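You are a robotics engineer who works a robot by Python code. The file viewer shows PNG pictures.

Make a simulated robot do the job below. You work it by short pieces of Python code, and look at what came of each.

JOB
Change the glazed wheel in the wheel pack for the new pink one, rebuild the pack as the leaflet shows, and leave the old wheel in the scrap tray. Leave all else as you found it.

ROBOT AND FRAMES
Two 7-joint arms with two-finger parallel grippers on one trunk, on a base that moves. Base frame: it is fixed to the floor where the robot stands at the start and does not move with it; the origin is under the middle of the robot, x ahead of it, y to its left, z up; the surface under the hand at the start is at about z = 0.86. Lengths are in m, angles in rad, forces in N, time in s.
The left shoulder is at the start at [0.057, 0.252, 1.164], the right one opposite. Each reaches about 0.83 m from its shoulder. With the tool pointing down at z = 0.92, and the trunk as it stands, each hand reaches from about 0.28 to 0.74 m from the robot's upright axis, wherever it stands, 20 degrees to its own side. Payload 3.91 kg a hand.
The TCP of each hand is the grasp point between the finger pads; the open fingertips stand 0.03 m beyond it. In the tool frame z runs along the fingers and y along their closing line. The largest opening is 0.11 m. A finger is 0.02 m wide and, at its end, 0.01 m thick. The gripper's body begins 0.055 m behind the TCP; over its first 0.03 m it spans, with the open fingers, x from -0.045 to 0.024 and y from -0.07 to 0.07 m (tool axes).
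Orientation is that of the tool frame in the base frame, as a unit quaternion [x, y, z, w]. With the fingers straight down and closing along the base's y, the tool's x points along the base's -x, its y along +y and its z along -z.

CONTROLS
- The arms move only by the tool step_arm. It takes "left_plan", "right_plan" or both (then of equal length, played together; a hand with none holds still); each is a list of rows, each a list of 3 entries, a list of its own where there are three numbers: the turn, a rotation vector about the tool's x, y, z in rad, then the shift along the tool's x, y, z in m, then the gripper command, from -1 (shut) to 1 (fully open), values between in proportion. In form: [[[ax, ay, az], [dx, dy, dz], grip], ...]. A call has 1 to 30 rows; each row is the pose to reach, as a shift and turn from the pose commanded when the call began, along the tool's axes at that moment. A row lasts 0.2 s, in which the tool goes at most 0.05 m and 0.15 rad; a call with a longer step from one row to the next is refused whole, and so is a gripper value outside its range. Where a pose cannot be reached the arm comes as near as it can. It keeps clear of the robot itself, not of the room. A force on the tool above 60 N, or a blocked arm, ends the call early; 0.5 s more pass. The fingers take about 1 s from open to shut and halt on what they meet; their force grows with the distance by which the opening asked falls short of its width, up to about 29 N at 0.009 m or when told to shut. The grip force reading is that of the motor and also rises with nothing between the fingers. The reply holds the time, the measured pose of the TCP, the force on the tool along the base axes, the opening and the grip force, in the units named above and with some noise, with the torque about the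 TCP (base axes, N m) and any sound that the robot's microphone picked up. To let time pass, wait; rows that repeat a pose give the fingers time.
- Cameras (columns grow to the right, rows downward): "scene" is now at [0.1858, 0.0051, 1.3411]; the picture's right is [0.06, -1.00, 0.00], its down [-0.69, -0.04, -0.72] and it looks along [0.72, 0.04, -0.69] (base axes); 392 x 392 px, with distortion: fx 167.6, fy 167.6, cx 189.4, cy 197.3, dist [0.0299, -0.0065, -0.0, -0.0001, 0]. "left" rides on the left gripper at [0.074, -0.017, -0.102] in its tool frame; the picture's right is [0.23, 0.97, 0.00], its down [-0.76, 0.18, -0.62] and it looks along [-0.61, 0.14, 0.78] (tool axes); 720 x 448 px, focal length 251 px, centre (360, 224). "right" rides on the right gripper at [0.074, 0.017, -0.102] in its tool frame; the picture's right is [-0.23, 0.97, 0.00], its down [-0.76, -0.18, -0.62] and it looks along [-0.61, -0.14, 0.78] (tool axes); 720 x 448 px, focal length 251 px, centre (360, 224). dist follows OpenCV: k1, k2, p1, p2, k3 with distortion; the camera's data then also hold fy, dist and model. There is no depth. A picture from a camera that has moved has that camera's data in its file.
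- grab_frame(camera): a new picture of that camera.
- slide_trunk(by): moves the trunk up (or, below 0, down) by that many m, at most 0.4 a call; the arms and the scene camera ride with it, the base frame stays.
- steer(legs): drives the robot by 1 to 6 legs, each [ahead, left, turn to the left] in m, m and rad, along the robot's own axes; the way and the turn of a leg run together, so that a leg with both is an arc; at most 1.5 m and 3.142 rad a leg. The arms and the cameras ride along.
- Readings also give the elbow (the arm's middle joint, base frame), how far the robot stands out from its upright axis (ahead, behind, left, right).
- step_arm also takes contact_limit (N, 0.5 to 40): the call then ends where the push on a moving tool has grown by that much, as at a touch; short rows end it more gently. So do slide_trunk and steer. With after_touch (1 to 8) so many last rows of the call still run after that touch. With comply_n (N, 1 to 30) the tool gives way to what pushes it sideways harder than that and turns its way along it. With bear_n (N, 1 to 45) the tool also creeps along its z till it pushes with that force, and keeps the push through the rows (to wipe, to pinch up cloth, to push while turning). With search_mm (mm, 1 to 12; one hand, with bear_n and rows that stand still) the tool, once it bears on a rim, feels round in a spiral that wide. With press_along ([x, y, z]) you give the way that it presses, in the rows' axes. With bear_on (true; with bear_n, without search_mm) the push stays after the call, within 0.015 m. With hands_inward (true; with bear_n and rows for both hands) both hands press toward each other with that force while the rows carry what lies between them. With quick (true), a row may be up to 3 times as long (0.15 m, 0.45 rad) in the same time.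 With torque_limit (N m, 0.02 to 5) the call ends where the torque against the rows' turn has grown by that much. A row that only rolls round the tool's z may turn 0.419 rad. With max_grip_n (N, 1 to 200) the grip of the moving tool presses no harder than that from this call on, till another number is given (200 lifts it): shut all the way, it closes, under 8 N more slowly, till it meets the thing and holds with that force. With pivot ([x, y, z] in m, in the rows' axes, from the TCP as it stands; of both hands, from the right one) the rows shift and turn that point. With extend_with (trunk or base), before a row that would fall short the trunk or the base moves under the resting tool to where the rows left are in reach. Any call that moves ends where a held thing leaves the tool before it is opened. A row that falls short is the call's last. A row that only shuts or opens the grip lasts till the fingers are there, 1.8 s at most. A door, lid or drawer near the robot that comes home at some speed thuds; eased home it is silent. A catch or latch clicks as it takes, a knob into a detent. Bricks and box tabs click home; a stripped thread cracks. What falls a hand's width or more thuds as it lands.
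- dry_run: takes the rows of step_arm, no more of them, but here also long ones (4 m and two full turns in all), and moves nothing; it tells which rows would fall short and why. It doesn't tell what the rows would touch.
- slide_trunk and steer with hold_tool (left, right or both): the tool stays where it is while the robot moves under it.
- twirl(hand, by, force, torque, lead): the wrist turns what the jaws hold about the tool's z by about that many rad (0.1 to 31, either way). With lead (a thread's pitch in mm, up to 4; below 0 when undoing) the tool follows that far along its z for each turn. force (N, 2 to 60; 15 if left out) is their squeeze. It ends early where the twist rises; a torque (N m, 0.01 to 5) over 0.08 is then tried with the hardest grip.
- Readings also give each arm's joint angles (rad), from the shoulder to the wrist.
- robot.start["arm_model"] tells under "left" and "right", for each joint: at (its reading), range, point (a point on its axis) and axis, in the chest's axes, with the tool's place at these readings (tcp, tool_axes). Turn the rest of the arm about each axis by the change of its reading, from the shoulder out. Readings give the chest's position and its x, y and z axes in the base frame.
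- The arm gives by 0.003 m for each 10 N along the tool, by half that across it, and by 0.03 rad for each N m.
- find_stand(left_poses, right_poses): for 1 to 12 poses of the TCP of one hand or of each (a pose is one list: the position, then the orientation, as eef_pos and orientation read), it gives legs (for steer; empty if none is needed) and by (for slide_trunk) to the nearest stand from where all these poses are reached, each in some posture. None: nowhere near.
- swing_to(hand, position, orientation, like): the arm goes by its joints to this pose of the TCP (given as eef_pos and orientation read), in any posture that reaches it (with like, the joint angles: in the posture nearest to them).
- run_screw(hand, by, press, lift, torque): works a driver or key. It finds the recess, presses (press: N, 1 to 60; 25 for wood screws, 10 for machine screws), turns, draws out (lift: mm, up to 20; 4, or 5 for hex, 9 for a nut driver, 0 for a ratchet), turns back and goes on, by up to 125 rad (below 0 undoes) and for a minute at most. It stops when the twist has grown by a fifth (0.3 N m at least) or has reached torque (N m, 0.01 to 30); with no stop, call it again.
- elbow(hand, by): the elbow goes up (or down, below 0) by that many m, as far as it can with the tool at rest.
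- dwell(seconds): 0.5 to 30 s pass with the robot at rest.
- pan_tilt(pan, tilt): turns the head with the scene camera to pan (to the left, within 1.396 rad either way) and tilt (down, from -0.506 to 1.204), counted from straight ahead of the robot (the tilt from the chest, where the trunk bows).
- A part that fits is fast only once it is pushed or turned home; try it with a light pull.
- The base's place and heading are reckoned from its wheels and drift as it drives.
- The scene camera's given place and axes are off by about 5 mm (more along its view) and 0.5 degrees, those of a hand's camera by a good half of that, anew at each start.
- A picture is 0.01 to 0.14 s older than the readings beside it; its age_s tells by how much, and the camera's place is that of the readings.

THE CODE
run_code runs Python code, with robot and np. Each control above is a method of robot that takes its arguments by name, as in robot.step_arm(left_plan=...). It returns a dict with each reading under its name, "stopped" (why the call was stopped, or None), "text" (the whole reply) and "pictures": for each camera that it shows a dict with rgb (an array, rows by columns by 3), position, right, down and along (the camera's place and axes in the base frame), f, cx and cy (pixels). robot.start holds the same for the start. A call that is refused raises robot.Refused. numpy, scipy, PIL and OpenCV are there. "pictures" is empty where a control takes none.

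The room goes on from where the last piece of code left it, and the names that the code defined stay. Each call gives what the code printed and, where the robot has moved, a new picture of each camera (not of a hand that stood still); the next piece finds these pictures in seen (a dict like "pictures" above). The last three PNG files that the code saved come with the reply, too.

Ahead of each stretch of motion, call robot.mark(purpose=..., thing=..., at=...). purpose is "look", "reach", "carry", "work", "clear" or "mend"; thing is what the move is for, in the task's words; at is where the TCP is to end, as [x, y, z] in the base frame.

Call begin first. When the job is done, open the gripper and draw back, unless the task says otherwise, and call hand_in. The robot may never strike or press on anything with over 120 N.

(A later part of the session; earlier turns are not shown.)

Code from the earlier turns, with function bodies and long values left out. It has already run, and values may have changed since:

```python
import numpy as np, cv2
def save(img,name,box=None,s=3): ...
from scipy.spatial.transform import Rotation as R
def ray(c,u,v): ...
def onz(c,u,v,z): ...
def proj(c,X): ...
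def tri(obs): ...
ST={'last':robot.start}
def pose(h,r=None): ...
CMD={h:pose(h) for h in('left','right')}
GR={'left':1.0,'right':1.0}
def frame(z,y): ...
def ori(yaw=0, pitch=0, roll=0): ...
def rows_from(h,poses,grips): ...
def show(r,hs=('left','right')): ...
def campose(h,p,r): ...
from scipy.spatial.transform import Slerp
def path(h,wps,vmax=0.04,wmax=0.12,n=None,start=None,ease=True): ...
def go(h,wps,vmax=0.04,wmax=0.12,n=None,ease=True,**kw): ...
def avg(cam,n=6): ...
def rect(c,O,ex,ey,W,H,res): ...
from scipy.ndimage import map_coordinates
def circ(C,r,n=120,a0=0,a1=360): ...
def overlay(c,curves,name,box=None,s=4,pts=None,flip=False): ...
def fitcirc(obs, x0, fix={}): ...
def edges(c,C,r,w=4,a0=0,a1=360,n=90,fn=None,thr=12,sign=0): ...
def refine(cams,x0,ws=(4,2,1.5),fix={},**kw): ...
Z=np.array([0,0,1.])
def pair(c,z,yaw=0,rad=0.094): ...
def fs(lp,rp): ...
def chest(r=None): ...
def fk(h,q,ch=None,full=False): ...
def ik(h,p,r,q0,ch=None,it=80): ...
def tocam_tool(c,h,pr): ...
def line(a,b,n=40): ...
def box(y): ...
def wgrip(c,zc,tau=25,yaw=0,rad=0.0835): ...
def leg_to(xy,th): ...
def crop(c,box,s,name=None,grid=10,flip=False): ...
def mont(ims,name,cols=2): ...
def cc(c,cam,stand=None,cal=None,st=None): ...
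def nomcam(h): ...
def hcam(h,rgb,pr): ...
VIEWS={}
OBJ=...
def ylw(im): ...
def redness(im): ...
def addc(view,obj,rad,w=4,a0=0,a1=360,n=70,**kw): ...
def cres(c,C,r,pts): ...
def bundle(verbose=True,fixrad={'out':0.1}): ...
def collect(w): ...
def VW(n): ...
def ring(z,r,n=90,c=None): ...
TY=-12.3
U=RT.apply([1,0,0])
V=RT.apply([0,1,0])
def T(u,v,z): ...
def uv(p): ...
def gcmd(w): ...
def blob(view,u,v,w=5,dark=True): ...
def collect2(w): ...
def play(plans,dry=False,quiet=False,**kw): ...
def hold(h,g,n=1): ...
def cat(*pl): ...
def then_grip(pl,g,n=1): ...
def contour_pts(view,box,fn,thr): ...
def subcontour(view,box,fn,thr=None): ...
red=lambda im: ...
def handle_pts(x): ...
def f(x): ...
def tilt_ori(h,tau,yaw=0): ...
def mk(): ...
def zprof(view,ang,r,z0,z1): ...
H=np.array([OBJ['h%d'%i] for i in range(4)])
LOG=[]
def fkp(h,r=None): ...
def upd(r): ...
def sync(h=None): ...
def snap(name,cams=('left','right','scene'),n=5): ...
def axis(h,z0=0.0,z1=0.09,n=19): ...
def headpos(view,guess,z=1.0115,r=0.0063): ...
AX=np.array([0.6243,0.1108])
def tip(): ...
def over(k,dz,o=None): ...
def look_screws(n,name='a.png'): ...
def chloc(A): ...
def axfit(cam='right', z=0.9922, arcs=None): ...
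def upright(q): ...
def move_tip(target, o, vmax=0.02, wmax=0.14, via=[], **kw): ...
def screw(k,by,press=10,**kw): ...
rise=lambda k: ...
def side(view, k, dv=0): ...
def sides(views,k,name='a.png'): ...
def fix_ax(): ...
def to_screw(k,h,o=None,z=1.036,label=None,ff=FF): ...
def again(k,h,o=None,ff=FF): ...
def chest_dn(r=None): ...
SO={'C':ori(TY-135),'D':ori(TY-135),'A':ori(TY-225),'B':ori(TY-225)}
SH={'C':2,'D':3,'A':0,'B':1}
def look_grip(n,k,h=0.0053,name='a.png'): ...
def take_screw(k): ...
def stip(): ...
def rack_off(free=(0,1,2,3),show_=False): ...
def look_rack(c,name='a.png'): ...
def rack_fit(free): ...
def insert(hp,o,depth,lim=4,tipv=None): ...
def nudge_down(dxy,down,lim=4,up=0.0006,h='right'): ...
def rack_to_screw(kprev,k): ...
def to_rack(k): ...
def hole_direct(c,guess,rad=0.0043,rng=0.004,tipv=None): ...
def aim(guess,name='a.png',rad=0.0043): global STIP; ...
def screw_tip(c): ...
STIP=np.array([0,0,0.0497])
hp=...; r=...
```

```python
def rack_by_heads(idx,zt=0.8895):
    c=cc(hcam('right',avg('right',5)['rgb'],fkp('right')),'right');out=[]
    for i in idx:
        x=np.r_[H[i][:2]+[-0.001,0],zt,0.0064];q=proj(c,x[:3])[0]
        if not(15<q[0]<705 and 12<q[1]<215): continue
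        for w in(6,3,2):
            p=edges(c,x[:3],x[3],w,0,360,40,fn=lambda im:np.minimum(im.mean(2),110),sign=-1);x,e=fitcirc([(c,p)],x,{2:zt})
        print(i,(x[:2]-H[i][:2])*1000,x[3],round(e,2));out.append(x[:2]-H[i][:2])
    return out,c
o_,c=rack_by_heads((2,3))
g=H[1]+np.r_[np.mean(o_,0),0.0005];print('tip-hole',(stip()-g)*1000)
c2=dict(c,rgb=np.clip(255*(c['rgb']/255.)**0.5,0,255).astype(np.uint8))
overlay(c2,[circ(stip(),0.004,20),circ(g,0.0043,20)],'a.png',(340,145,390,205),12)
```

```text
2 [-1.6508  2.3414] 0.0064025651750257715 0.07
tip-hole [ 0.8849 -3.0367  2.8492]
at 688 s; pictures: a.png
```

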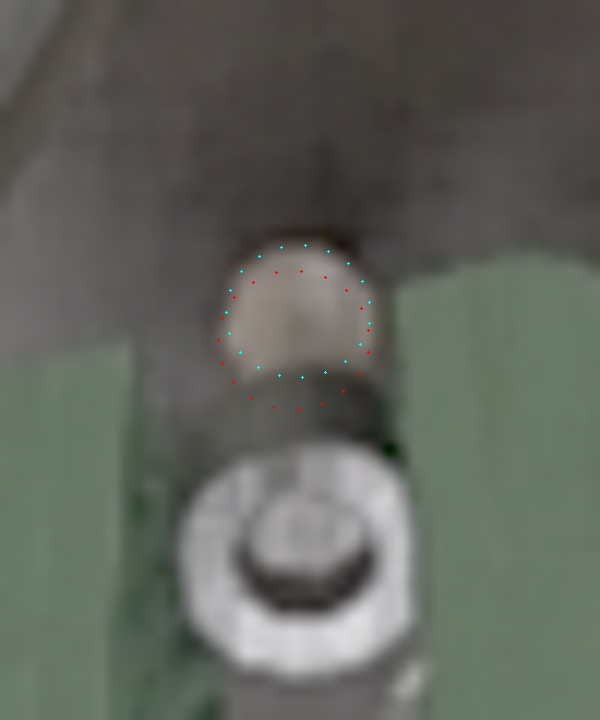

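```python
print(c['rgb'][158:170,364].mean(1).round())
cR=VW('R3');cor=np.array([onz(cR,u,v,0.8755) for u,v in[(453.5,18.5),(475.3,39),(379.7,167.3),(361.5,155.5)]]);print([uv(x) for x in cor],[uv(h) for h in H])
hc_=H.mean(0);hv=(H[0]-H[3]);hv[2]=0;hv/=np.linalg.norm(hv);hu=np.cross(hv,Z)
print([(((x-hc_)@hu).round(4),((x-hc_)@hv).round(4)) for x in cor])
def rack_outline(d,a=0.015,b=0.1): 
    k=[hc_+d+hu*i*a+hv*j*b for i,j in[(-1,-1),(-1,1),(1,1),(1,-1),(-1,-1)]];return np.vstack([line(k[i],k[i+1],40 if i%2==0 else 8) for i in range(4)])
overlay(c2,[rack_outline(np.array([-0.001,0,0.0005])),rack_outline(g-H[1])]+[circ(H[3]+(g-H[1])*[1,1,0]+[0,0,0.014],0.0064,20)],'a.png',(280,0,540,260),5)
```

```text
[14. 13. 12. 12. 12. 12.  6. 26. 64. 67. 70. 69.]
[array([ 0.1221, -0.0593]), array([ 0.1584, -0.059 ]), array([ 0.1584, -0.2586]), array([ 0.1226, -0.2577])] [array([ 0.1407, -0.0837]), array([ 0.1406, -0.134 ]), array([ 0.1407, -0.1842]), array([ 0.1408, -0.2341])]
[(np.float64(-0.0185), np.float64(0.0997)), (np.float64(0.0178), np.float64(0.1)), (np.float64(0.0176), np.float64(-0.0996)), (np.float64(-0.0182), np.float64(-0.0987))]
at 688 s; pictures: a.png
```

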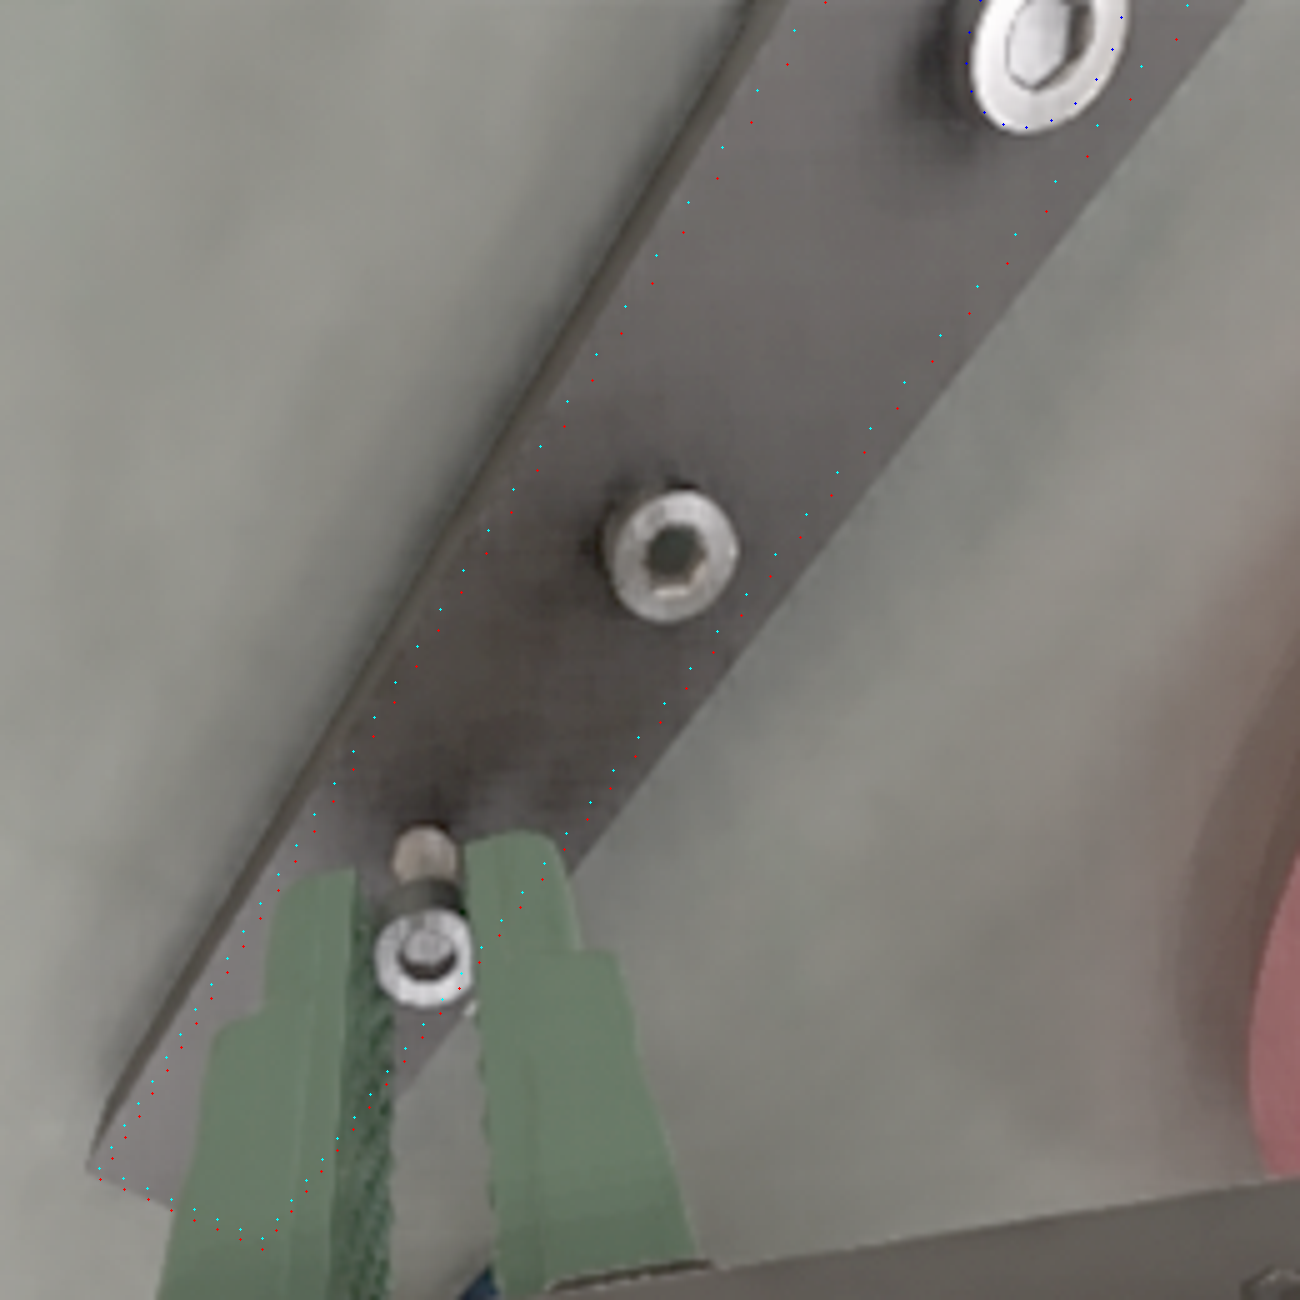

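```python
g=H[1]+[-0.0017,0.0021,0.0005]
r=nudge_down(g-stip(),0.021,up=-0.0008);print(stip()-g)
```

```text
t 689.3 stopped stopped in row 5 (right hand): the force on the tool changed by as much as was asked; the commanded pose now lies on the row's line, as far along as the tool got
right [0.7318, -0.0467, 0.9267] [0.877, -0.48, 0.002, 0.002] F [0.1, -0.5, 0.2] T [0.02, 0.02, 0.01] open 0.0116 gf 29.2
   right joints allow a turn about the tool's z of : [1.222, -4.538]
   stopped in row 5 (right hand) : the force on the tool changed by as much as was asked; the commanded pose now lies on the row's line, as far along as the tool got
[0.0001 0.0008 0.001 ]
at 689 s; pictures: scene, right
```

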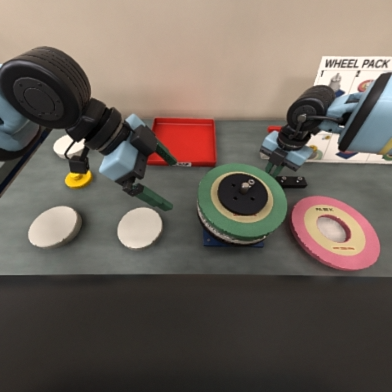

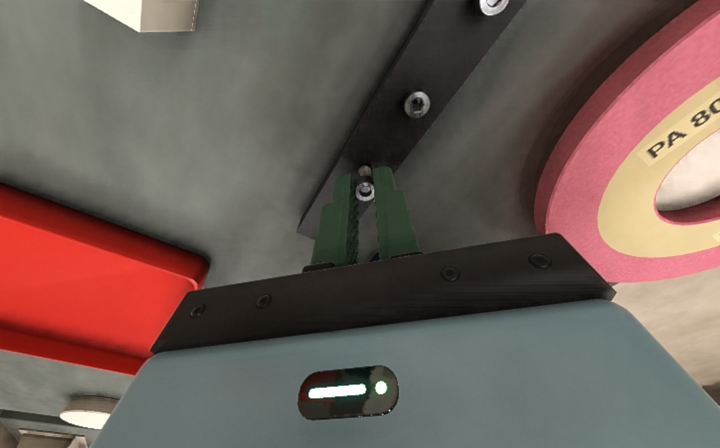

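```python
o_,c=rack_by_heads((2,));g2=H[1]+np.r_[o_[0],0.001];print('by head',(stip()-g2)*1000)
hp=aim(g+[0,0,0.0005])
c=cc(hcam('right',avg('right',8)['rgb'],fkp('right')),'right');print(c['rgb'][158:176,354:376].mean(2).round().astype(int))
```

```text
2 [-1.7302  2.388 ] 0.00643033958670883 0.06
by head [0.0887 0.5223 0.521 ]
tip in tool [ 0.2 -0.1 49.7] hole-guess [ 0.0918 -1.0696  0.    ] (np.float64(259.6581700571632), np.int64(27)) tip-hole [0.0746 1.7115 0.5219]
[[ 22  20  17  16  15  15  15  14  14  15  16  14  14  13  15  16  16  16  16  15  17  17]
 [ 21  20  17  15  16  15  15  14  13  15  16  14  13  14  15  16  16  16  15  15  17  17]
 [ 18  17  16  15  16  15  15  13  13  14  16  14  13  12  14  14  15  15  14  15  16  16]
 [ 17  17  16  15  14  14  14  12  12  15  17  16  14  12  14  14  13  14  14  15  16  16]
 [ 18  17  16  14  13  12  11   9  10  11  15  16  13  11  11  10  11  20  22  21  22  21]
 [ 18  17  15  14  13  12  11  10   9   6   5   5   4   8   9  10  12  24  24  23  24  24]
 [ 19  18  16  15  14  12  10   6   2   4   6   4   1   0   2   5  11  22  23  22  24  23]
 [ 21  19  17  16  14  12   4   5  16  25  33  32  28  16   1   0   2  15  29  29  28  25]
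 [ 21  19  17  16  13   9  12  26  42  47  54  64  73  54  26   8   5  18  35  30  27  23]
 [ 20  18  17  16  13  17  37  45  49  57  65  86 105  81  57  43  18  10  30  31  31  29]
 [ 19  18  18  17  19  38  53  61  62  69  73  83  94  80  74  76  40  10  29  36  40  42]
 [ 19  19  18  17  27  52  61  68  74  75  73  82  92  84  75  79  59  21  30  46  47  47]
 [ 22  21  19  18  34  62  65  66  69  68  64  74  79  80  66  64  63  26  30  46  46  46]
 [ 26  24  22  25  44  64  67  65  65  63  55  60  71  78  65  60  61  27  32  48  47  46]
 [ 29  27  25  28  43  58  68  66  63  58  50  54  63  70  60  60  65  35  31  43  47  47]
 [ 32  31  29  30  35  48  69  68  64  57  50  53  58  62  58  59  53  33  31  41  47  47]
 [ 35  33  31  32  32  35  64  69  61  53  50  51  51  51  48  46  45  34  31  40  48  48]
 [ 36  35  35  34  30  30  53  64  53  43  37  32  30  32  31  36  41  36  33  35  47  48]]
at 689 s; pictures: a.png
```

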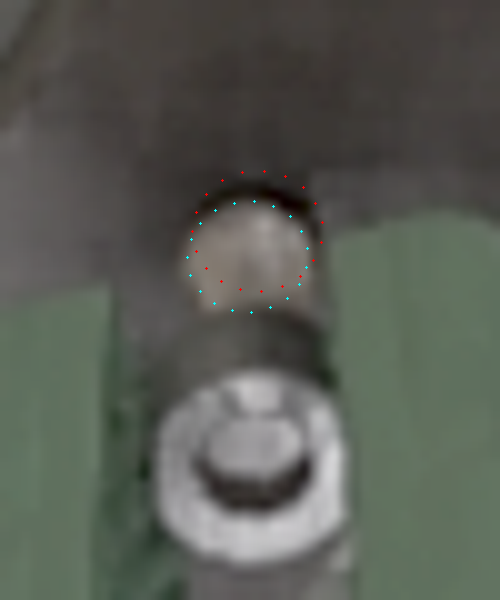

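```python
r=nudge_down(np.array([-0.0001,-0.0009]),0.019,up=0.0003);print(stip()-g)
```

```text
t 691.4 stopped stopped in row 7 (right hand): the force on the tool changed by as much as was asked; the commanded pose now lies on the row's line, as far along as the tool got
right [0.7305, -0.0482, 0.913] [0.878, -0.479, 0.005, -0.003] F [2.1, -0.6, 0.9] T [-0.02, -0.08, -0.01] open 0.0116 gf 29.1
   right joints allow a turn about the tool's z of : [1.222, -4.538]
   stopped in row 7 (right hand) : the force on the tool changed by as much as was asked; the commanded pose now lies on the row's line, as far along as the tool got
[-0.0004 -0.0002 -0.0126]
at 691 s; pictures: scene, right
```

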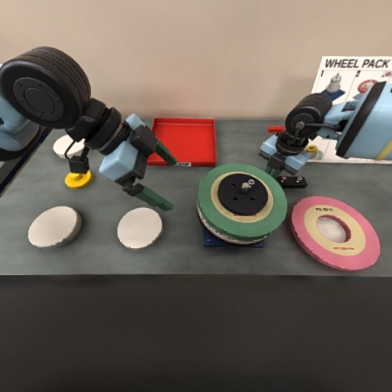

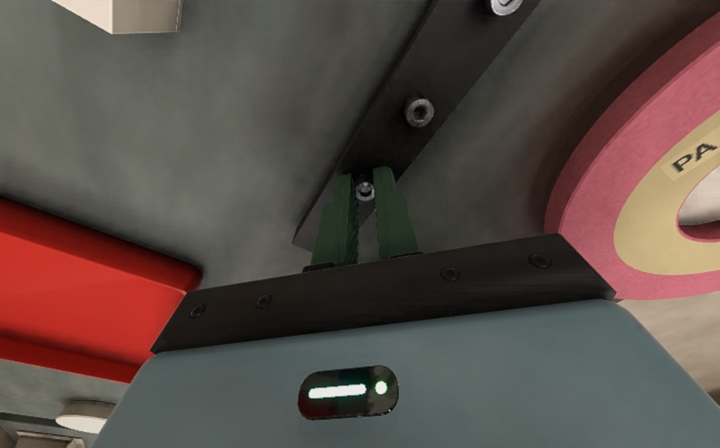

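```python
def to_rack(k,off=(-0.002,0.002),hh=0.011):
    tgt=H[SH[k]]+[off[0],off[1],hh]-SO[k].apply(STIP);p0=CMD['right'][0];v=uv(tgt)[1]
    return go('right',[(p0+[0,0,0.02],),(T(0.11,0.7*v,1.085),),(tgt+[0,0,0.09],),(tgt+[0,0,0.012],),(tgt,SO[k])],vmax=0.04,quiet=True)
STIP=np.array([0,0,0.0497])
r=rack_to_screw('B','A');r=take_screw('A')
if r['stopped'] is None and r['right_opening']>0.009:
    r=to_rack('A');print(r['stopped'],r['right_force']);hp=aim(H[0]+[-0.0018,0.0016,0.001])
    o_,c=rack_by_heads((1,2))
```

```text
head A [-0.0628 -0.9234] 0.07
t 696.2 stopped None
right [0.6372, 0.0905, 1.0405] [0.879, -0.477, 0.0, 0.001] F [1.9, 1.0, 0.1] T [0.07, -0.05, 0.03] open 0.0123 gf 29.2
   right joints allow a turn about the tool's z of : [0.873, -5.236]
err [ 0.0009 -0.0018 -0.0009]
t 697.8 stopped None
right [0.6377, 0.0903, 1.0689] [0.879, -0.477, 0.001, 0.001] F [-0.2, -0.3, 0.6] T [0.0, 0.04, -0.03] open 0.0123 gf 28.5
   right joints allow a turn about the tool's z of : [0.873, -5.236]
None [-0.1, 0.3, -0.7]
tip in tool [-1.8 -0.1 49.7] hole-guess [0.5712 0.1275 0.    ] (np.float64(965.8746594206468), np.int64(49)) tip-hole [-0.4171  1.5306  9.1834]
1 [-1.8275  2.314 ] 0.006459324152442227 0.06
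at 700 s; pictures: scene, right, a.png
```

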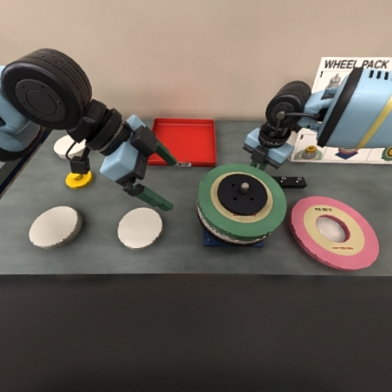

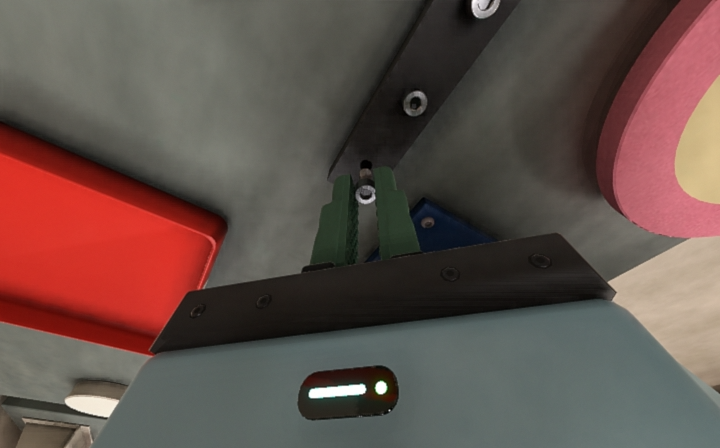

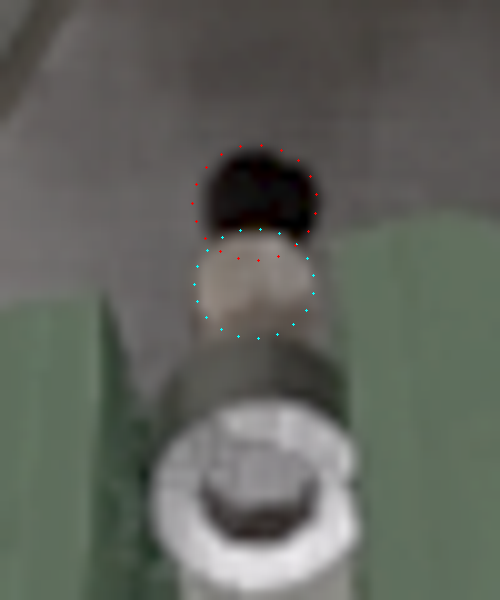

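```python
p,q=fkp('right');hp2=hp+q.apply([-0.0003,0.0002,0])
r=nudge_down(hp2-stip(),0.028,up=-0.004);print(stip()-hp2)
```

```text
t 702.8 stopped stopped in row 9 (right hand): the force on the tool changed by as much as was asked; the commanded pose now lies on the row's line, as far along as the tool got
right [0.744, 0.0, 0.9114] [0.877, -0.481, 0.003, 0.001] F [0.2, -1.0, -0.7] T [0.01, -0.01, 0.0] open 0.0123 gf 28.7
   right joints allow a turn about the tool's z of : [1.222, -4.712]
   stopped in row 9 (right hand) : the force on the tool changed by as much as was asked; the commanded pose now lies on the row's line, as far along as the tool got
[-0.0002 -0.0004 -0.0146]
at 703 s; pictures: scene, right
```

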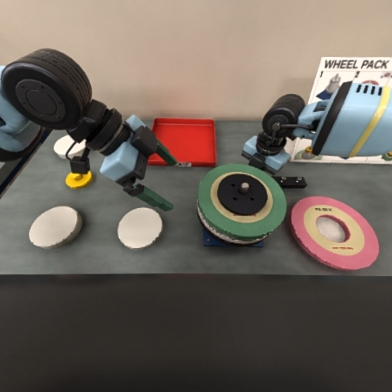

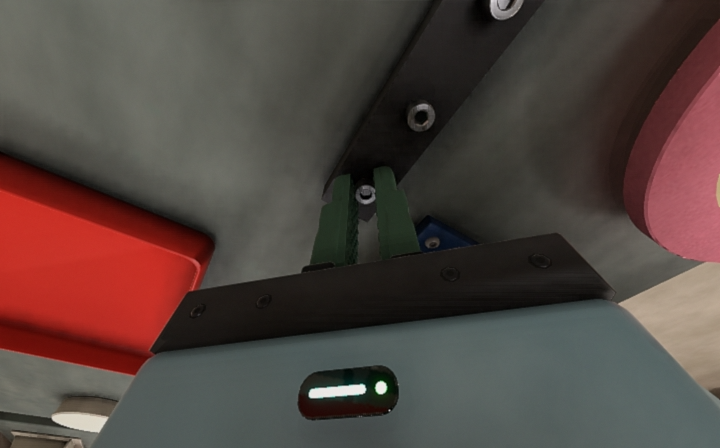

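```python
for v in('R8','R15','R21'):
    c=VW(v);x,e,n=refine([c],[*AX,0.9922,0.07025],fix={3:0.07025},fn=lambda im:im[...,0],sign=-1,thr=25)
    pts=edges(c,[x[0],x[1],x[2]+0.012],0.0545,3,0,360,72,fn=lambda im:im[...,0],sign=1,thr=40)
    cam=c['position'];out=[]
    for u_,v_ in pts:
        a=onz(c,u_,v_,x[2]+0.012);b=onz(c,u_,v_,x[2]);ra=a[:2]-x[:2];far=(ra@(cam[:2]-a[:2]))<0
        out.append((np.linalg.norm(ra) if far else np.linalg.norm(b[:2]-x[:2]),far))
    out=np.array(out);print(v,x,np.median(out[out[:,1]>0,0]),np.median(out[out[:,1]==0,0]) if (out[:,1]==0).any() else None,len(out))
```

```text
R8 [0.6243 0.1107 0.9922 0.0703] 0.0548171432037595 0.05488844462674531 55
R15 [0.6257 0.1126 0.9929 0.0703] 0.054941891627548534 0.05502336132619643 54
R21 [0.6224 0.1123 0.9934 0.0703] 0.05482609677503606 0.05480033034806307 34
at 703 s; pictures: none, as the robot has not moved
```

```python
def wgrip(c,zc,tau=20,rad=0.0835,yaw=0):
    a=R.from_euler('z',yaw,degrees=True).apply(V);out={}
    for h,s in(('left',1),('right',-1)):
        r=tilt_ori(h,tau,yaw);out[h]=(np.array([c[0],c[1],zc])+s*a*rad-r.apply([-s*0.01,0,0.03]),r)
    return out
def armclear(h,q):
    P_,RR,pts,axs=fk(h,q,None,True);seg=np.vstack([np.linspace(pts[1],pts[3],15),np.linspace(pts[3],pts[5],15)])
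    rr=np.linalg.norm(seg[:,:2]-AX,axis=1)
    ds=np.hypot(np.maximum(rr-0.008,0),seg[:,2]-1.028);dw=np.hypot(np.maximum(rr-0.1,0),seg[:,2]-0.993)
    return round(min(ds.min(),dw.min())-0.068,3),pts[3].round(2),pts[5].round(2)
for l in LOG[-14:]: print(l['right_eef_pos'],l['right_elbow'],l['right_joint angles'])
P1=OBJ['p1']+[-0.001,0,0];P2=OBJ['p2']+[-0.001,0,0];PINK=OBJ['pink']+[-0.001,0,0];print(uv(P1),uv(P2),uv(PINK))
FLP=T(0.14,0.28,0)
def sim(seq):
    q={h:np.array(ST['last'][h+'_joint angles']) for h in('left','right')}
    for n,g in seq:
        for h in q:
            p0,M=fk(h,q[h]);r0=R.from_matrix(M);sl=Slerp([0,1],R.concatenate([r0,g[h][1]]))
            for s in np.linspace(0.1,1,10): q[h],er,el=ik(h,p0+(g[h][0]-p0)*s,sl(s),q[h])
            print(n,h,q[h].round(2),round(er,4),armclear(h,q[h]))
sim([('fl',wgrip(AX,0.999,18,0.0476)),('flpark',wgrip(FLP,0.867,18,0.0476)),('green',wgrip(AX,0.985)),('p2',wgrip(P2,0.888)),('p1',wgrip(P1,0.888)),('pink',wgrip(PINK,0.89))])
```

```text
[0.709, -0.147, 0.9101] [0.4199, -0.2475, 1.1575] [1.997, 0.99, -1.756, 1.616, -1.574, 1.379, -0.14]
[0.7081, -0.1481, 0.9103] [0.4192, -0.2446, 1.1532] [1.997, 0.993, -1.756, 1.621, -1.576, 1.379, -0.136]
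[0.6104, 0.1319, 1.0639] [0.5078, -0.1575, 1.2682] [2.379, 0.579, -1.679, 2.128, -1.239, 1.492, 2.325]
[0.6096, 0.1361, 1.0421] [0.5138, -0.1585, 1.2581] [2.344, 0.569, -1.709, 2.147, -1.297, 1.463, 2.349]
[0.6101, 0.1354, 1.0687] [0.5095, -0.1546, 1.2757] [2.388, 0.569, -1.681, 2.124, -1.234, 1.494, 2.33]
[0.734, -0.0497, 0.9293] [0.4762, -0.2123, 1.1794] [2.107, 0.787, -1.85, 1.662, -1.515, 1.367, 1.665]
[0.7318, -0.0467, 0.9267] [0.4827, -0.2095, 1.1829] [2.101, 0.782, -1.847, 1.667, -1.52, 1.367, 1.676]
[0.7305, -0.0482, 0.913] [0.4762, -0.2115, 1.1719] [2.075, 0.791, -1.85, 1.674, -1.545, 1.335, 1.679]
[0.7297, -0.0481, 0.9137] [0.4769, -0.2105, 1.1699] [2.073, 0.789, -1.85, 1.67, -1.538, 1.34, 1.676]
[0.638, 0.0911, 1.0649] [0.4917, -0.1811, 1.2593] [2.356, 0.668, -1.691, 2.053, -1.272, 1.532, 2.168]
[0.6372, 0.0905, 1.0405] [0.4938, -0.1814, 1.2462] [2.314, 0.672, -1.717, 2.075, -1.328, 1.501, 2.176]
[0.6377, 0.0903, 1.0689] [0.4901, -0.1788, 1.2548] [2.354, 0.668, -1.677, 2.051, -1.267, 1.552, 2.164]
[0.7432, 0.0012, 0.9354] [0.5078, -0.1837, 1.1829] [2.091, 0.677, -1.817, 1.656, -1.518, 1.381, 1.773]
[0.744, 0.0, 0.9114] [0.5065, -0.1865, 1.1677] [2.049, 0.675, -1.829, 1.646, -1.553, 1.344, 1.775]
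[-0.0358  0.2572] [-0.036   0.4936] [-0.0354 -0.2547]
fl left [ 2.08  0.26 -1.53  1.89  1.66 -1.29  0.04] 0.0 (np.float64(0.144), array([0.7 , 0.54, 1.19]), array([0.65, 0.23, 1.21]))
fl right [ 2.18  1.03 -1.64  2.22 -1.33  1.29 -0.38] 0.0 (np.float64(0.144), array([ 0.41, -0.25,  1.2 ]), array([ 0.6 , -0.01,  1.21]))
flpark left [ 1.83  0.81 -1.6   1.57  1.7  -1.21 -0.87] 0.0 (np.float64(0.27), array([0.65, 0.71, 1.12]), array([0.85, 0.48, 1.07]))
flpark right [ 1.9   0.04 -1.71  1.19 -1.47  1.11 -0.43] 0.0001 (np.float64(0.022), array([0.6 , 0.  , 1.13]), array([0.79, 0.23, 1.07]))
green left [ 2.04  0.4  -1.54  1.99  1.63 -1.25  0.  ] 0.0 (np.float64(0.139), array([0.7 , 0.58, 1.18]), array([0.66, 0.28, 1.19]))
green right [ 2.15  1.16 -1.66  2.23 -1.32  1.27 -0.51] 0.0 (np.float64(0.139), array([ 0.37, -0.27,  1.18]), array([ 0.59, -0.05,  1.19]))
p2 left [ 1.84  1.61 -1.63  1.86  1.87 -1.29 -1.42] 0.0001 (np.float64(0.371), array([0.45, 0.87, 1.16]), array([0.73, 0.76, 1.09]))
p2 right [ 1.92 -0.38 -1.73  1.25 -1.63  1.08  0.1 ] 0.0002 (np.float64(0.047), array([0.59, 0.14, 1.14]), array([0.66, 0.44, 1.09]))
p1 left [ 1.83  1.23 -1.64  2.28  1.57 -1.14 -0.57] 0.0 (np.float64(0.273), array([0.56, 0.81, 1.14]), array([0.68, 0.53, 1.09]))
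p1 right [ 2.01  0.33 -1.82  2.06 -1.75  1.01  0.22] 0.0 (np.float64(0.016), array([ 0.57, -0.09,  1.16]), array([0.61, 0.21, 1.09]))
pink left [ 1.77 -0.38 -1.57  1.25  1.33 -1.23  0.04] 0.0006 (np.float64(0.005), array([0.62, 0.34, 1.1 ]), array([0.57, 0.03, 1.09]))
pink right [ 2.17  1.68 -1.94  1.9  -1.31  1.32 -1.39] 0.0001 (np.float64(0.244), array([ 0.2 , -0.28,  1.15]), array([ 0.5 , -0.29,  1.09]))
at 703 s; pictures: none, as the robot has not moved
```

```python
FW=0.055;FRAD=np.sqrt(0.055**2-(FW/2)**2);FT=18
G=wgrip(AX,0.9922+0.0075+0.015,FT,FRAD+0.008);G2=wgrip(AX,0.9922+0.0075,FT,FRAD-0.004)
p0=CMD['right'][0]
def mk(extra=False):
    Wr=[(p0+[0,0,0.03],SO['A']),(p0+[0,0,0.11],SO['A']),(T(0.09,-0.11,1.09),ori(TY-160),gcmd(0.04)),(G['right'][0]+[0,0,0.02],G['right'][1],gcmd(FW)),(*G['right'],)]
    Wl=[(G['left'][0]+[0,0,0.012]+0.02*V,None,gcmd(FW)),(*G['left'],)]
    if extra: Wr.append(G2['right']);Wl.append(G2['left'])
    a=path('right',Wr,0.04,0.14);b=path('left',Wl,n=len(a[0]))
    return {'right':a,'left':b}
play(mk(True),dry=True)
```

```text
every row is in reach
at 703 s; pictures: scene
```

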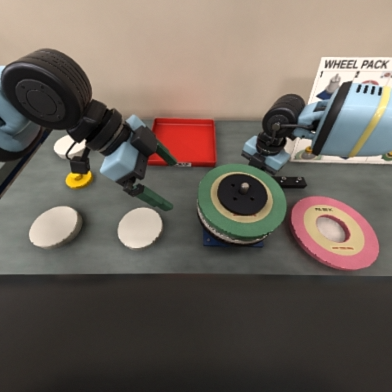

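```python
robot.mark(purpose='clear',thing='screw 1 of the flange',at=list(p0+[0,0,0.04]))
play({'right':hold('right',gcmd(0.0225))},quiet=True)
robot.mark(purpose='reach',thing='flange',at=list(G['right'][0]))
r=play(mk());snap('22')
def corners(h,w):
    p,q=fkp(h);s=1 if h=='left' else -1;return np.array([p+q.apply([-s*0.01,y,0.03]) for y in(-w/2,w/2)])
for h in('left','right'):
    print(h,axfit(h),[np.r_[uv(x),x[2]].round(4) for x in corners(h,FW)])
save(VIEWS['S22'][0]['rgb'],'a.png',(120,20,380,270),4)
```

```text
t 708.3 stopped None
right [0.6097, 0.0341, 1.0401] [0.77, 0.619, 0.119, -0.101] F [0.3, -0.1, 0.2] T [0.01, -0.03, -0.02] open 0.0542 gf 0.0
left [0.6409, 0.1836, 1.0397] [0.77, 0.618, -0.124, 0.099] F [-0.1, 0.1, -0.1] T [-0.01, 0.0, 0.0] open 0.0547 gf 0.0
   left joints allow a turn about the tool's z of : [2.967, -2.967]
   right joints allow a turn about the tool's z of : [3.491, -2.618]
left (array([0.6245, 0.1121, 0.9947]), np.float64(0.11), [35]) [array([-0.0273,  0.0558,  1.0147]), array([0.0277, 0.0558, 1.0146])]
right (array([0.6235, 0.1131, 0.9931]), np.float64(0.04), [57]) [array([-0.0267, -0.0575,  1.0145]), array([ 0.0283, -0.0574,  1.0142])]
at 708 s; pictures: scene, right, left, a.png
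```

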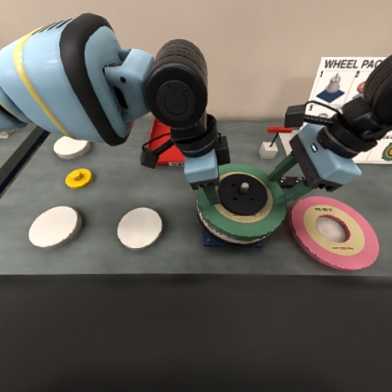

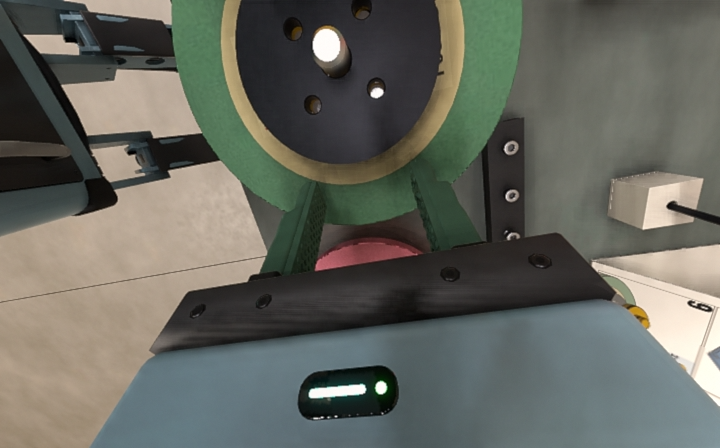

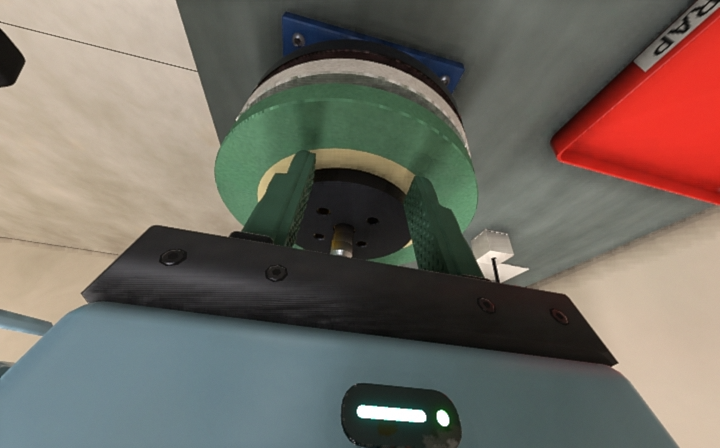

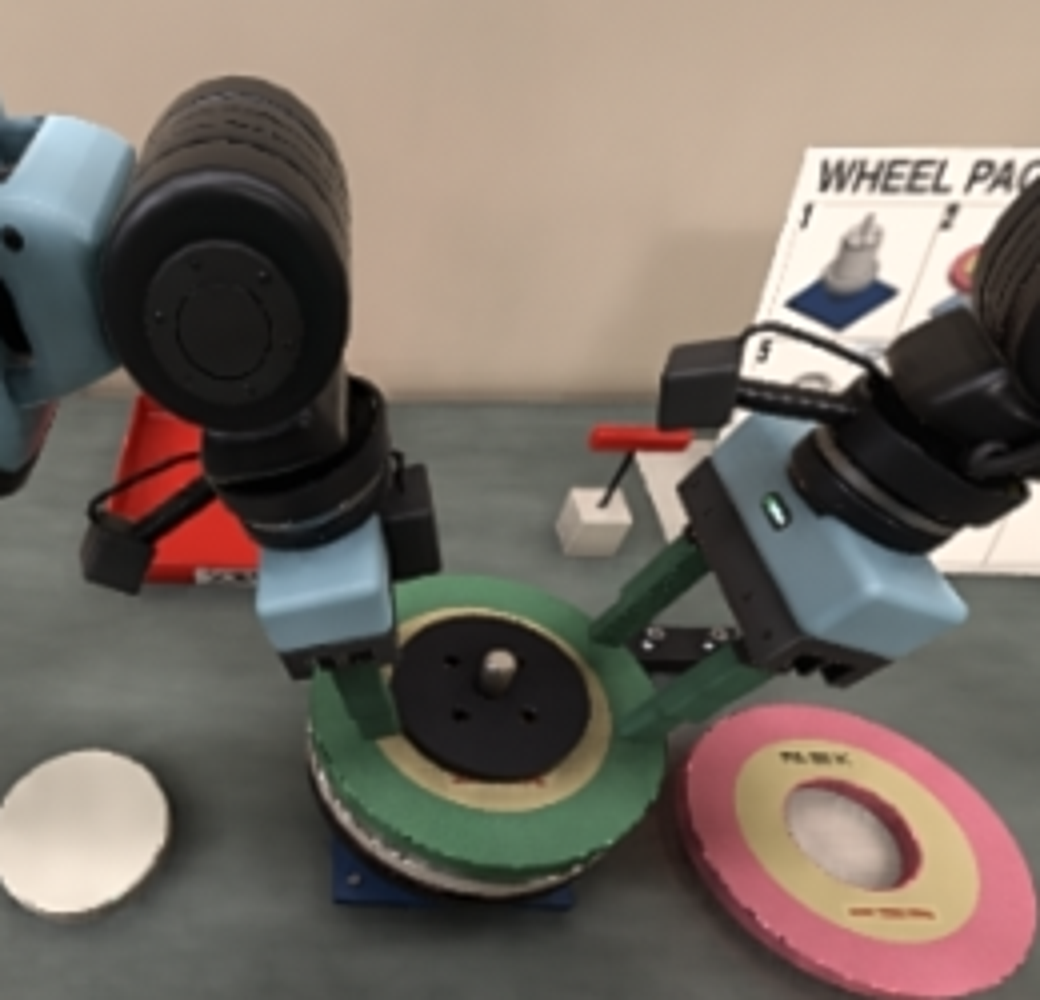

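```python
HS=('left','right')
def both(Gt,vmax=0.012,n=None,**kw):
    a={h:path(h,[Gt[h]],vmax) for h in HS};N=n or max(len(a[h][0]) for h in HS)
    return play({h:path(h,[Gt[h]],n=N) for h in HS},**kw)
cL=axfit('left')[0];cR_=axfit('right')[0]
Gt={'left':wgrip(cL,0.9940+0.007,FT,FRAD+0.002)['left'],'right':wgrip(cR_,cR_[2]+0.007,FT,FRAD+0.002)['right']}
r=both(Gt,contact_limit=6)
ROWAX={h:fkp(h)[1] for h in HS}
for h in HS: print(h,[np.r_[uv(x),x[2]].round(4) for x in corners(h,FW)])
def carry(disp,force=20,grip=None,rot=None,quiet=False,**kw):
    # disp: list of displacement vectors (base axes) from the present pose
    pl={h+'_plan':[[[0.0,0.0,0.0],[float(x) for x in ROWAX[h].inv().apply(d)],float(GR[h])] for d in disp] for h in HS}
    if force: kw.update(bear_n=force,hands_inward=True)
    r=upd(robot.step_arm(**pl,**kw));sync()
    if not quiet: show(r);state()
    return r
def state():
    r=ST['last'];F={h:np.array(r[h+'_force']) for h in HS}
    cs={h:corners(h,r[h+'_opening']).mean(0) for h in HS};m=(cs['left']+cs['right'])/2
    print('  mid',np.r_[uv(m),m[2]].round(4),'span',round((cs['left']-cs['right'])@V,4),'dz',round(cs['left'][2]-cs['right'][2],4),'du',round((cs['left']-cs['right'])@U,4),'F uvz',{h:np.array([F[h]@U,F[h]@V,F[h][2]]).round(1).tolist() for h in HS},'elb',r['left_elbow'],r['right_elbow'])
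    return m
robot.mark(purpose='work',thing='flange',at=list(Gt['right'][0]))
r=carry([np.zeros(3)]*5,20)
```

```text
t 709.4 stopped None
left [0.6392, 0.1781, 1.0276] [0.77, 0.618, -0.123, 0.099] F [0.8, 0.6, 2.5] T [0.01, 0.03, 0.01] open 0.0547 gf 0.1
right [0.61, 0.0457, 1.0278] [0.77, 0.618, 0.126, -0.098] F [0.5, -1.0, 3.7] T [0.04, 0.07, -0.01] open 0.0541 gf 0.0
   left joints allow a turn about the tool's z of : [2.967, -2.967]
   right joints allow a turn about the tool's z of : [3.316, -2.618]
left [array([-0.0279,  0.0507,  1.003 ]), array([0.0271, 0.0505, 1.0029])]
right [array([-0.0289, -0.0476,  1.0028]), array([ 0.0261, -0.0478,  1.003 ])]
t 710.6 stopped None
left [0.6385, 0.1766, 1.028] [0.771, 0.619, -0.116, 0.092] F [3.9, 18.8, 5.7] T [0.41, -0.05, -0.08] open 0.0549 gf 1.4
right [0.6095, 0.0493, 1.0269] [0.771, 0.619, 0.116, -0.093] F [-5.1, -20.4, 5.5] T [-0.4, 0.14, 0.05] open 0.0546 gf 0.8
   left joints allow a turn about the tool's z of : [2.967, -2.967]
   right joints allow a turn about the tool's z of : [3.316, -2.618]
  mid [-0.0009  0.0011  1.0016] span 0.0951 dz 0.0 du -0.0002 F uvz {'left': [-0.2, 19.2, 5.7], 'right': [-0.6, -21.0, 5.5]} elb [0.6996, 0.5329, 1.1928] [0.4132, -0.2514, 1.1781]
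at 711 s; pictures: scene, right, left
```

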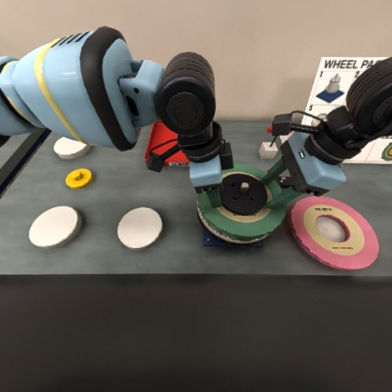

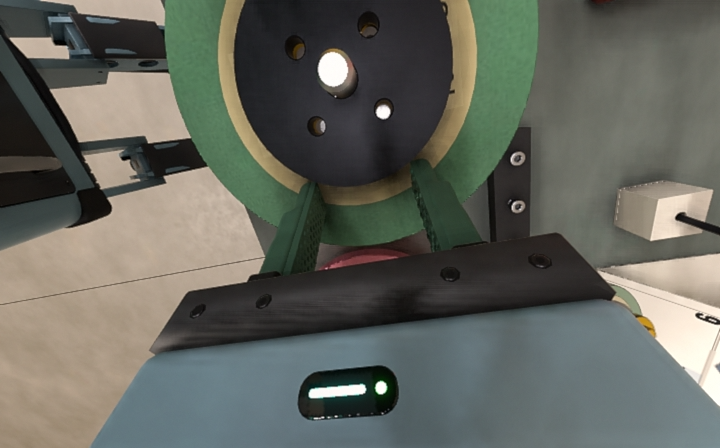

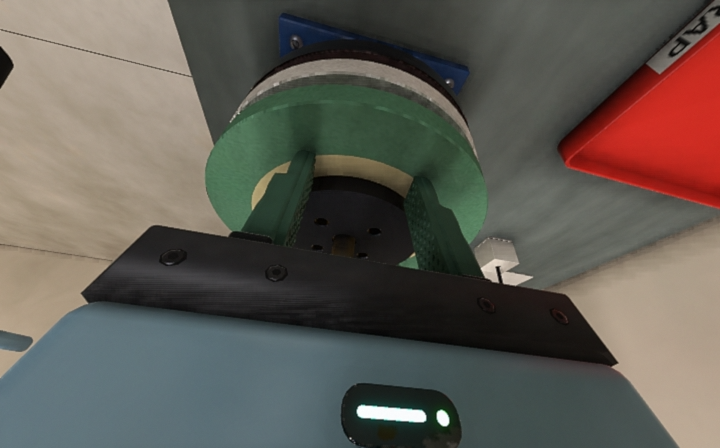

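```python
FLPICK={h:fkp(h) for h in HS};FLMID=state()
robot.mark(purpose='carry',thing='flange',at=list(wgrip(FLP,0.869,FT,FRAD)['right'][0]))
zs=[0.002,0.005,0.009,0.014,0.02,0.027,0.035,0.043,0.049,0.052]
r=carry([z*Z for z in zs],22)
snap('23')
```

```text
mid [-0.0009  0.0011  1.0016] span 0.0951 dz 0.0 du -0.0002 F uvz {'left': [-0.2, 19.2, 5.7], 'right': [-0.6, -21.0, 5.5]} elb [0.6996, 0.5329, 1.1928] [0.4132, -0.2514, 1.1781]
t 713.0 stopped None
left [0.6403, 0.1764, 1.0756] [0.772, 0.619, -0.111, 0.087] F [5.7, 21.4, -4.6] T [0.63, -0.1, -0.14] open 0.0555 gf 1.7
right [0.6115, 0.0482, 1.0756] [0.772, 0.619, 0.111, -0.09] F [-4.5, -21.1, -4.0] T [-0.62, 0.14, 0.15] open 0.0547 gf 1.8
   left joints allow a turn about the tool's z of : [2.967, -3.491]
   right joints allow a turn about the tool's z of : [3.316, -2.618]
  mid [0.0001 0.0014 1.049 ] span 0.0946 dz -0.0014 du 0.0005 F uvz {'left': [1.0, 22.1, -4.6], 'right': [0.1, -21.6, -4.0]} elb [0.6957, 0.53, 1.2185] [0.4206, -0.2468, 1.1957]
at 713 s; pictures: scene, right, left
```

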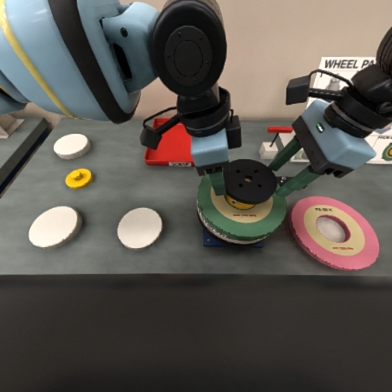

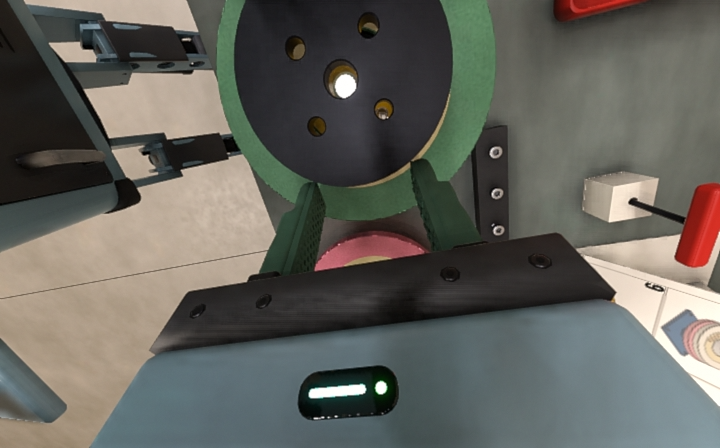

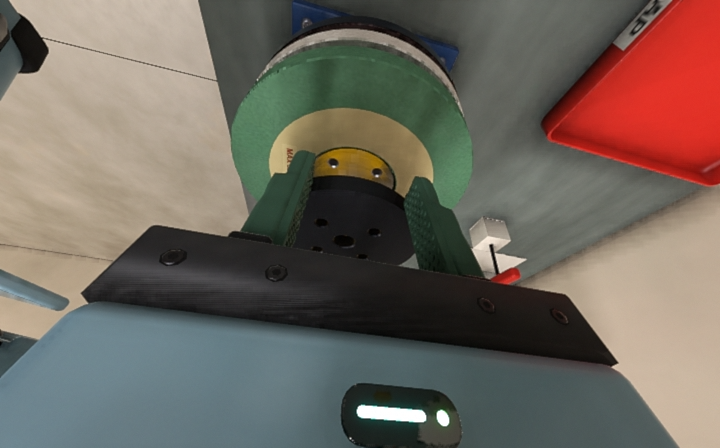

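```python
def mid():
    r=ST['last'];return np.mean([corners(h,r[h+'_opening']).mean(0) for h in HS],0)
def carry_to(wps,force=22,vmax=0.035,dry=False,n=None,ease=True,**kw):
    m=mid();ps,_=path('left',[(w,) for w in wps],vmax,start=(m,R.identity()),n=n,ease=ease);disp=[p-m for p,_ in ps]
    if dry:
        print(len(disp),robot.dry_run(**{h+'_plan':[[[0.0,0.0,0.0],[float(x) for x in ROWAX[h].inv().apply(d)],float(GR[h])] for d in disp] for h in HS})['text']);return
    return carry(disp,force,**kw)
W=[T(0.06,0.14,1.057),T(0.13,0.265,1.0),T(0.14,0.28,0.93),T(0.14,0.28,0.884)]
carry_to(W,dry=True)
r=carry_to(W);print(armclear('right',r['right_joint angles']))
```

```text
15 every row is in reach
t 716.5 stopped None
left [0.8255, 0.3753, 0.9138] [0.766, 0.619, -0.135, 0.105] F [3.6, 11.4, 0.7] T [-0.98, 0.44, -0.03] open 0.0546 gf 0.1
right [0.8167, 0.3378, 0.911] [0.768, 0.617, 0.137, -0.105] F [-3.8, -10.4, -1.2] T [0.96, -0.43, 0.08] open 0.0545 gf 0.2
   left joints allow a turn about the tool's z of : [2.269, -3.665]
   right joints allow a turn about the tool's z of : [3.491, -2.443]
   heard : thud
  mid [0.1406 0.2806 0.8872] span -0.0006 dz 0.0022 du -0.0006 F uvz {'left': [1.1, 11.9, 0.7], 'right': [-1.5, -11.0, -1.2]} elb [0.6613, 0.69, 1.0991] [0.5985, 0.0416, 1.1156]
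(np.float64(0.015), array([0.6 , 0.04, 1.11]), array([0.8 , 0.27, 1.09]))
at 716 s; pictures: scene, right, left
```

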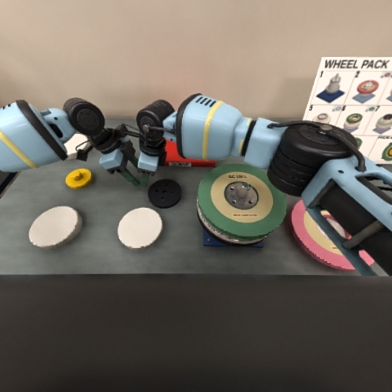

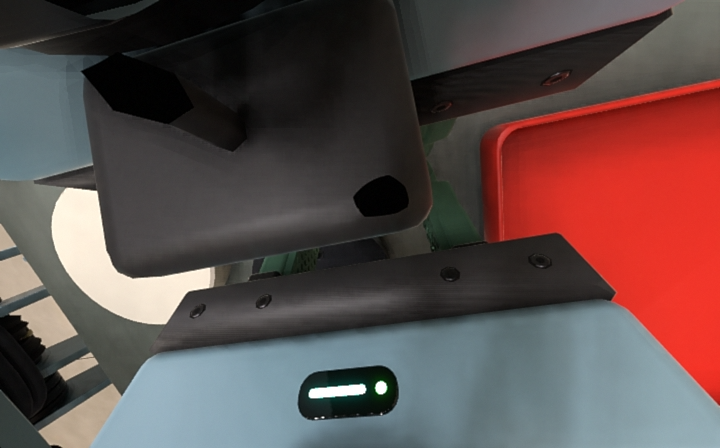

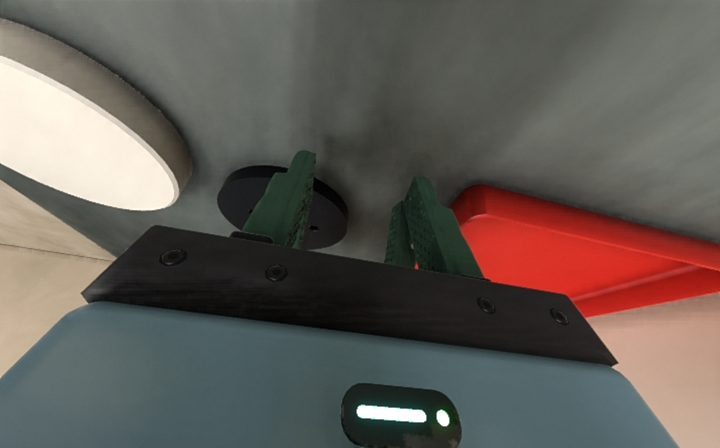

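```python
pl,pr=CMD['left'][0],CMD['right'][0]
robot.mark(purpose='mend',thing='flange',at=list(pr-0.05*V+0.07*Z))
r=play({'left':path('left',[(pl+0.02*V+0.005*Z,),(pl+0.06*V+0.06*Z,tilt_ori('left',18))],n=6),'right':path('right',[(pr-0.02*V+0.005*Z,),(pr-0.05*V+0.09*Z,tilt_ori('right',18))],n=6)})
snap('24')
c=VW('S24');p=onz(c,164.5,192.5,0.872);print(uv(p))
x=refine([VW('R24')],[p[0],p[1],0.872,0.055],ws=(8,4,2),fix={2:0.872,3:0.055},fn=lambda im:im[...,1],sign=1);print(x,uv(x[0]))
crop(VIEWS['S24'][0],(110,140,310,260),6,'a.png')
```

```text
t 718.1 stopped None
left [0.8342, 0.4273, 0.9768] [0.771, 0.62, -0.107, 0.093] F [0.1, 0.6, 0.0] T [-0.01, 0.02, 0.01] open 0.0546 gf 0.0
right [0.806, 0.2944, 1.0042] [0.769, 0.622, 0.109, -0.096] F [0.1, 0.5, 0.1] T [0.04, -0.04, 0.03] open 0.0544 gf 0.1
   left joints allow a turn about the tool's z of : [2.094, -3.84]
   right joints allow a turn about the tool's z of : [3.491, -2.618]
[0.0839 0.2014]
(array([0.7573, 0.2895, 0.872 , 0.055 ]), np.float64(0.57), [75]) [0.0919 0.2029]
at 718 s; pictures: scene, right, left, a.png
```

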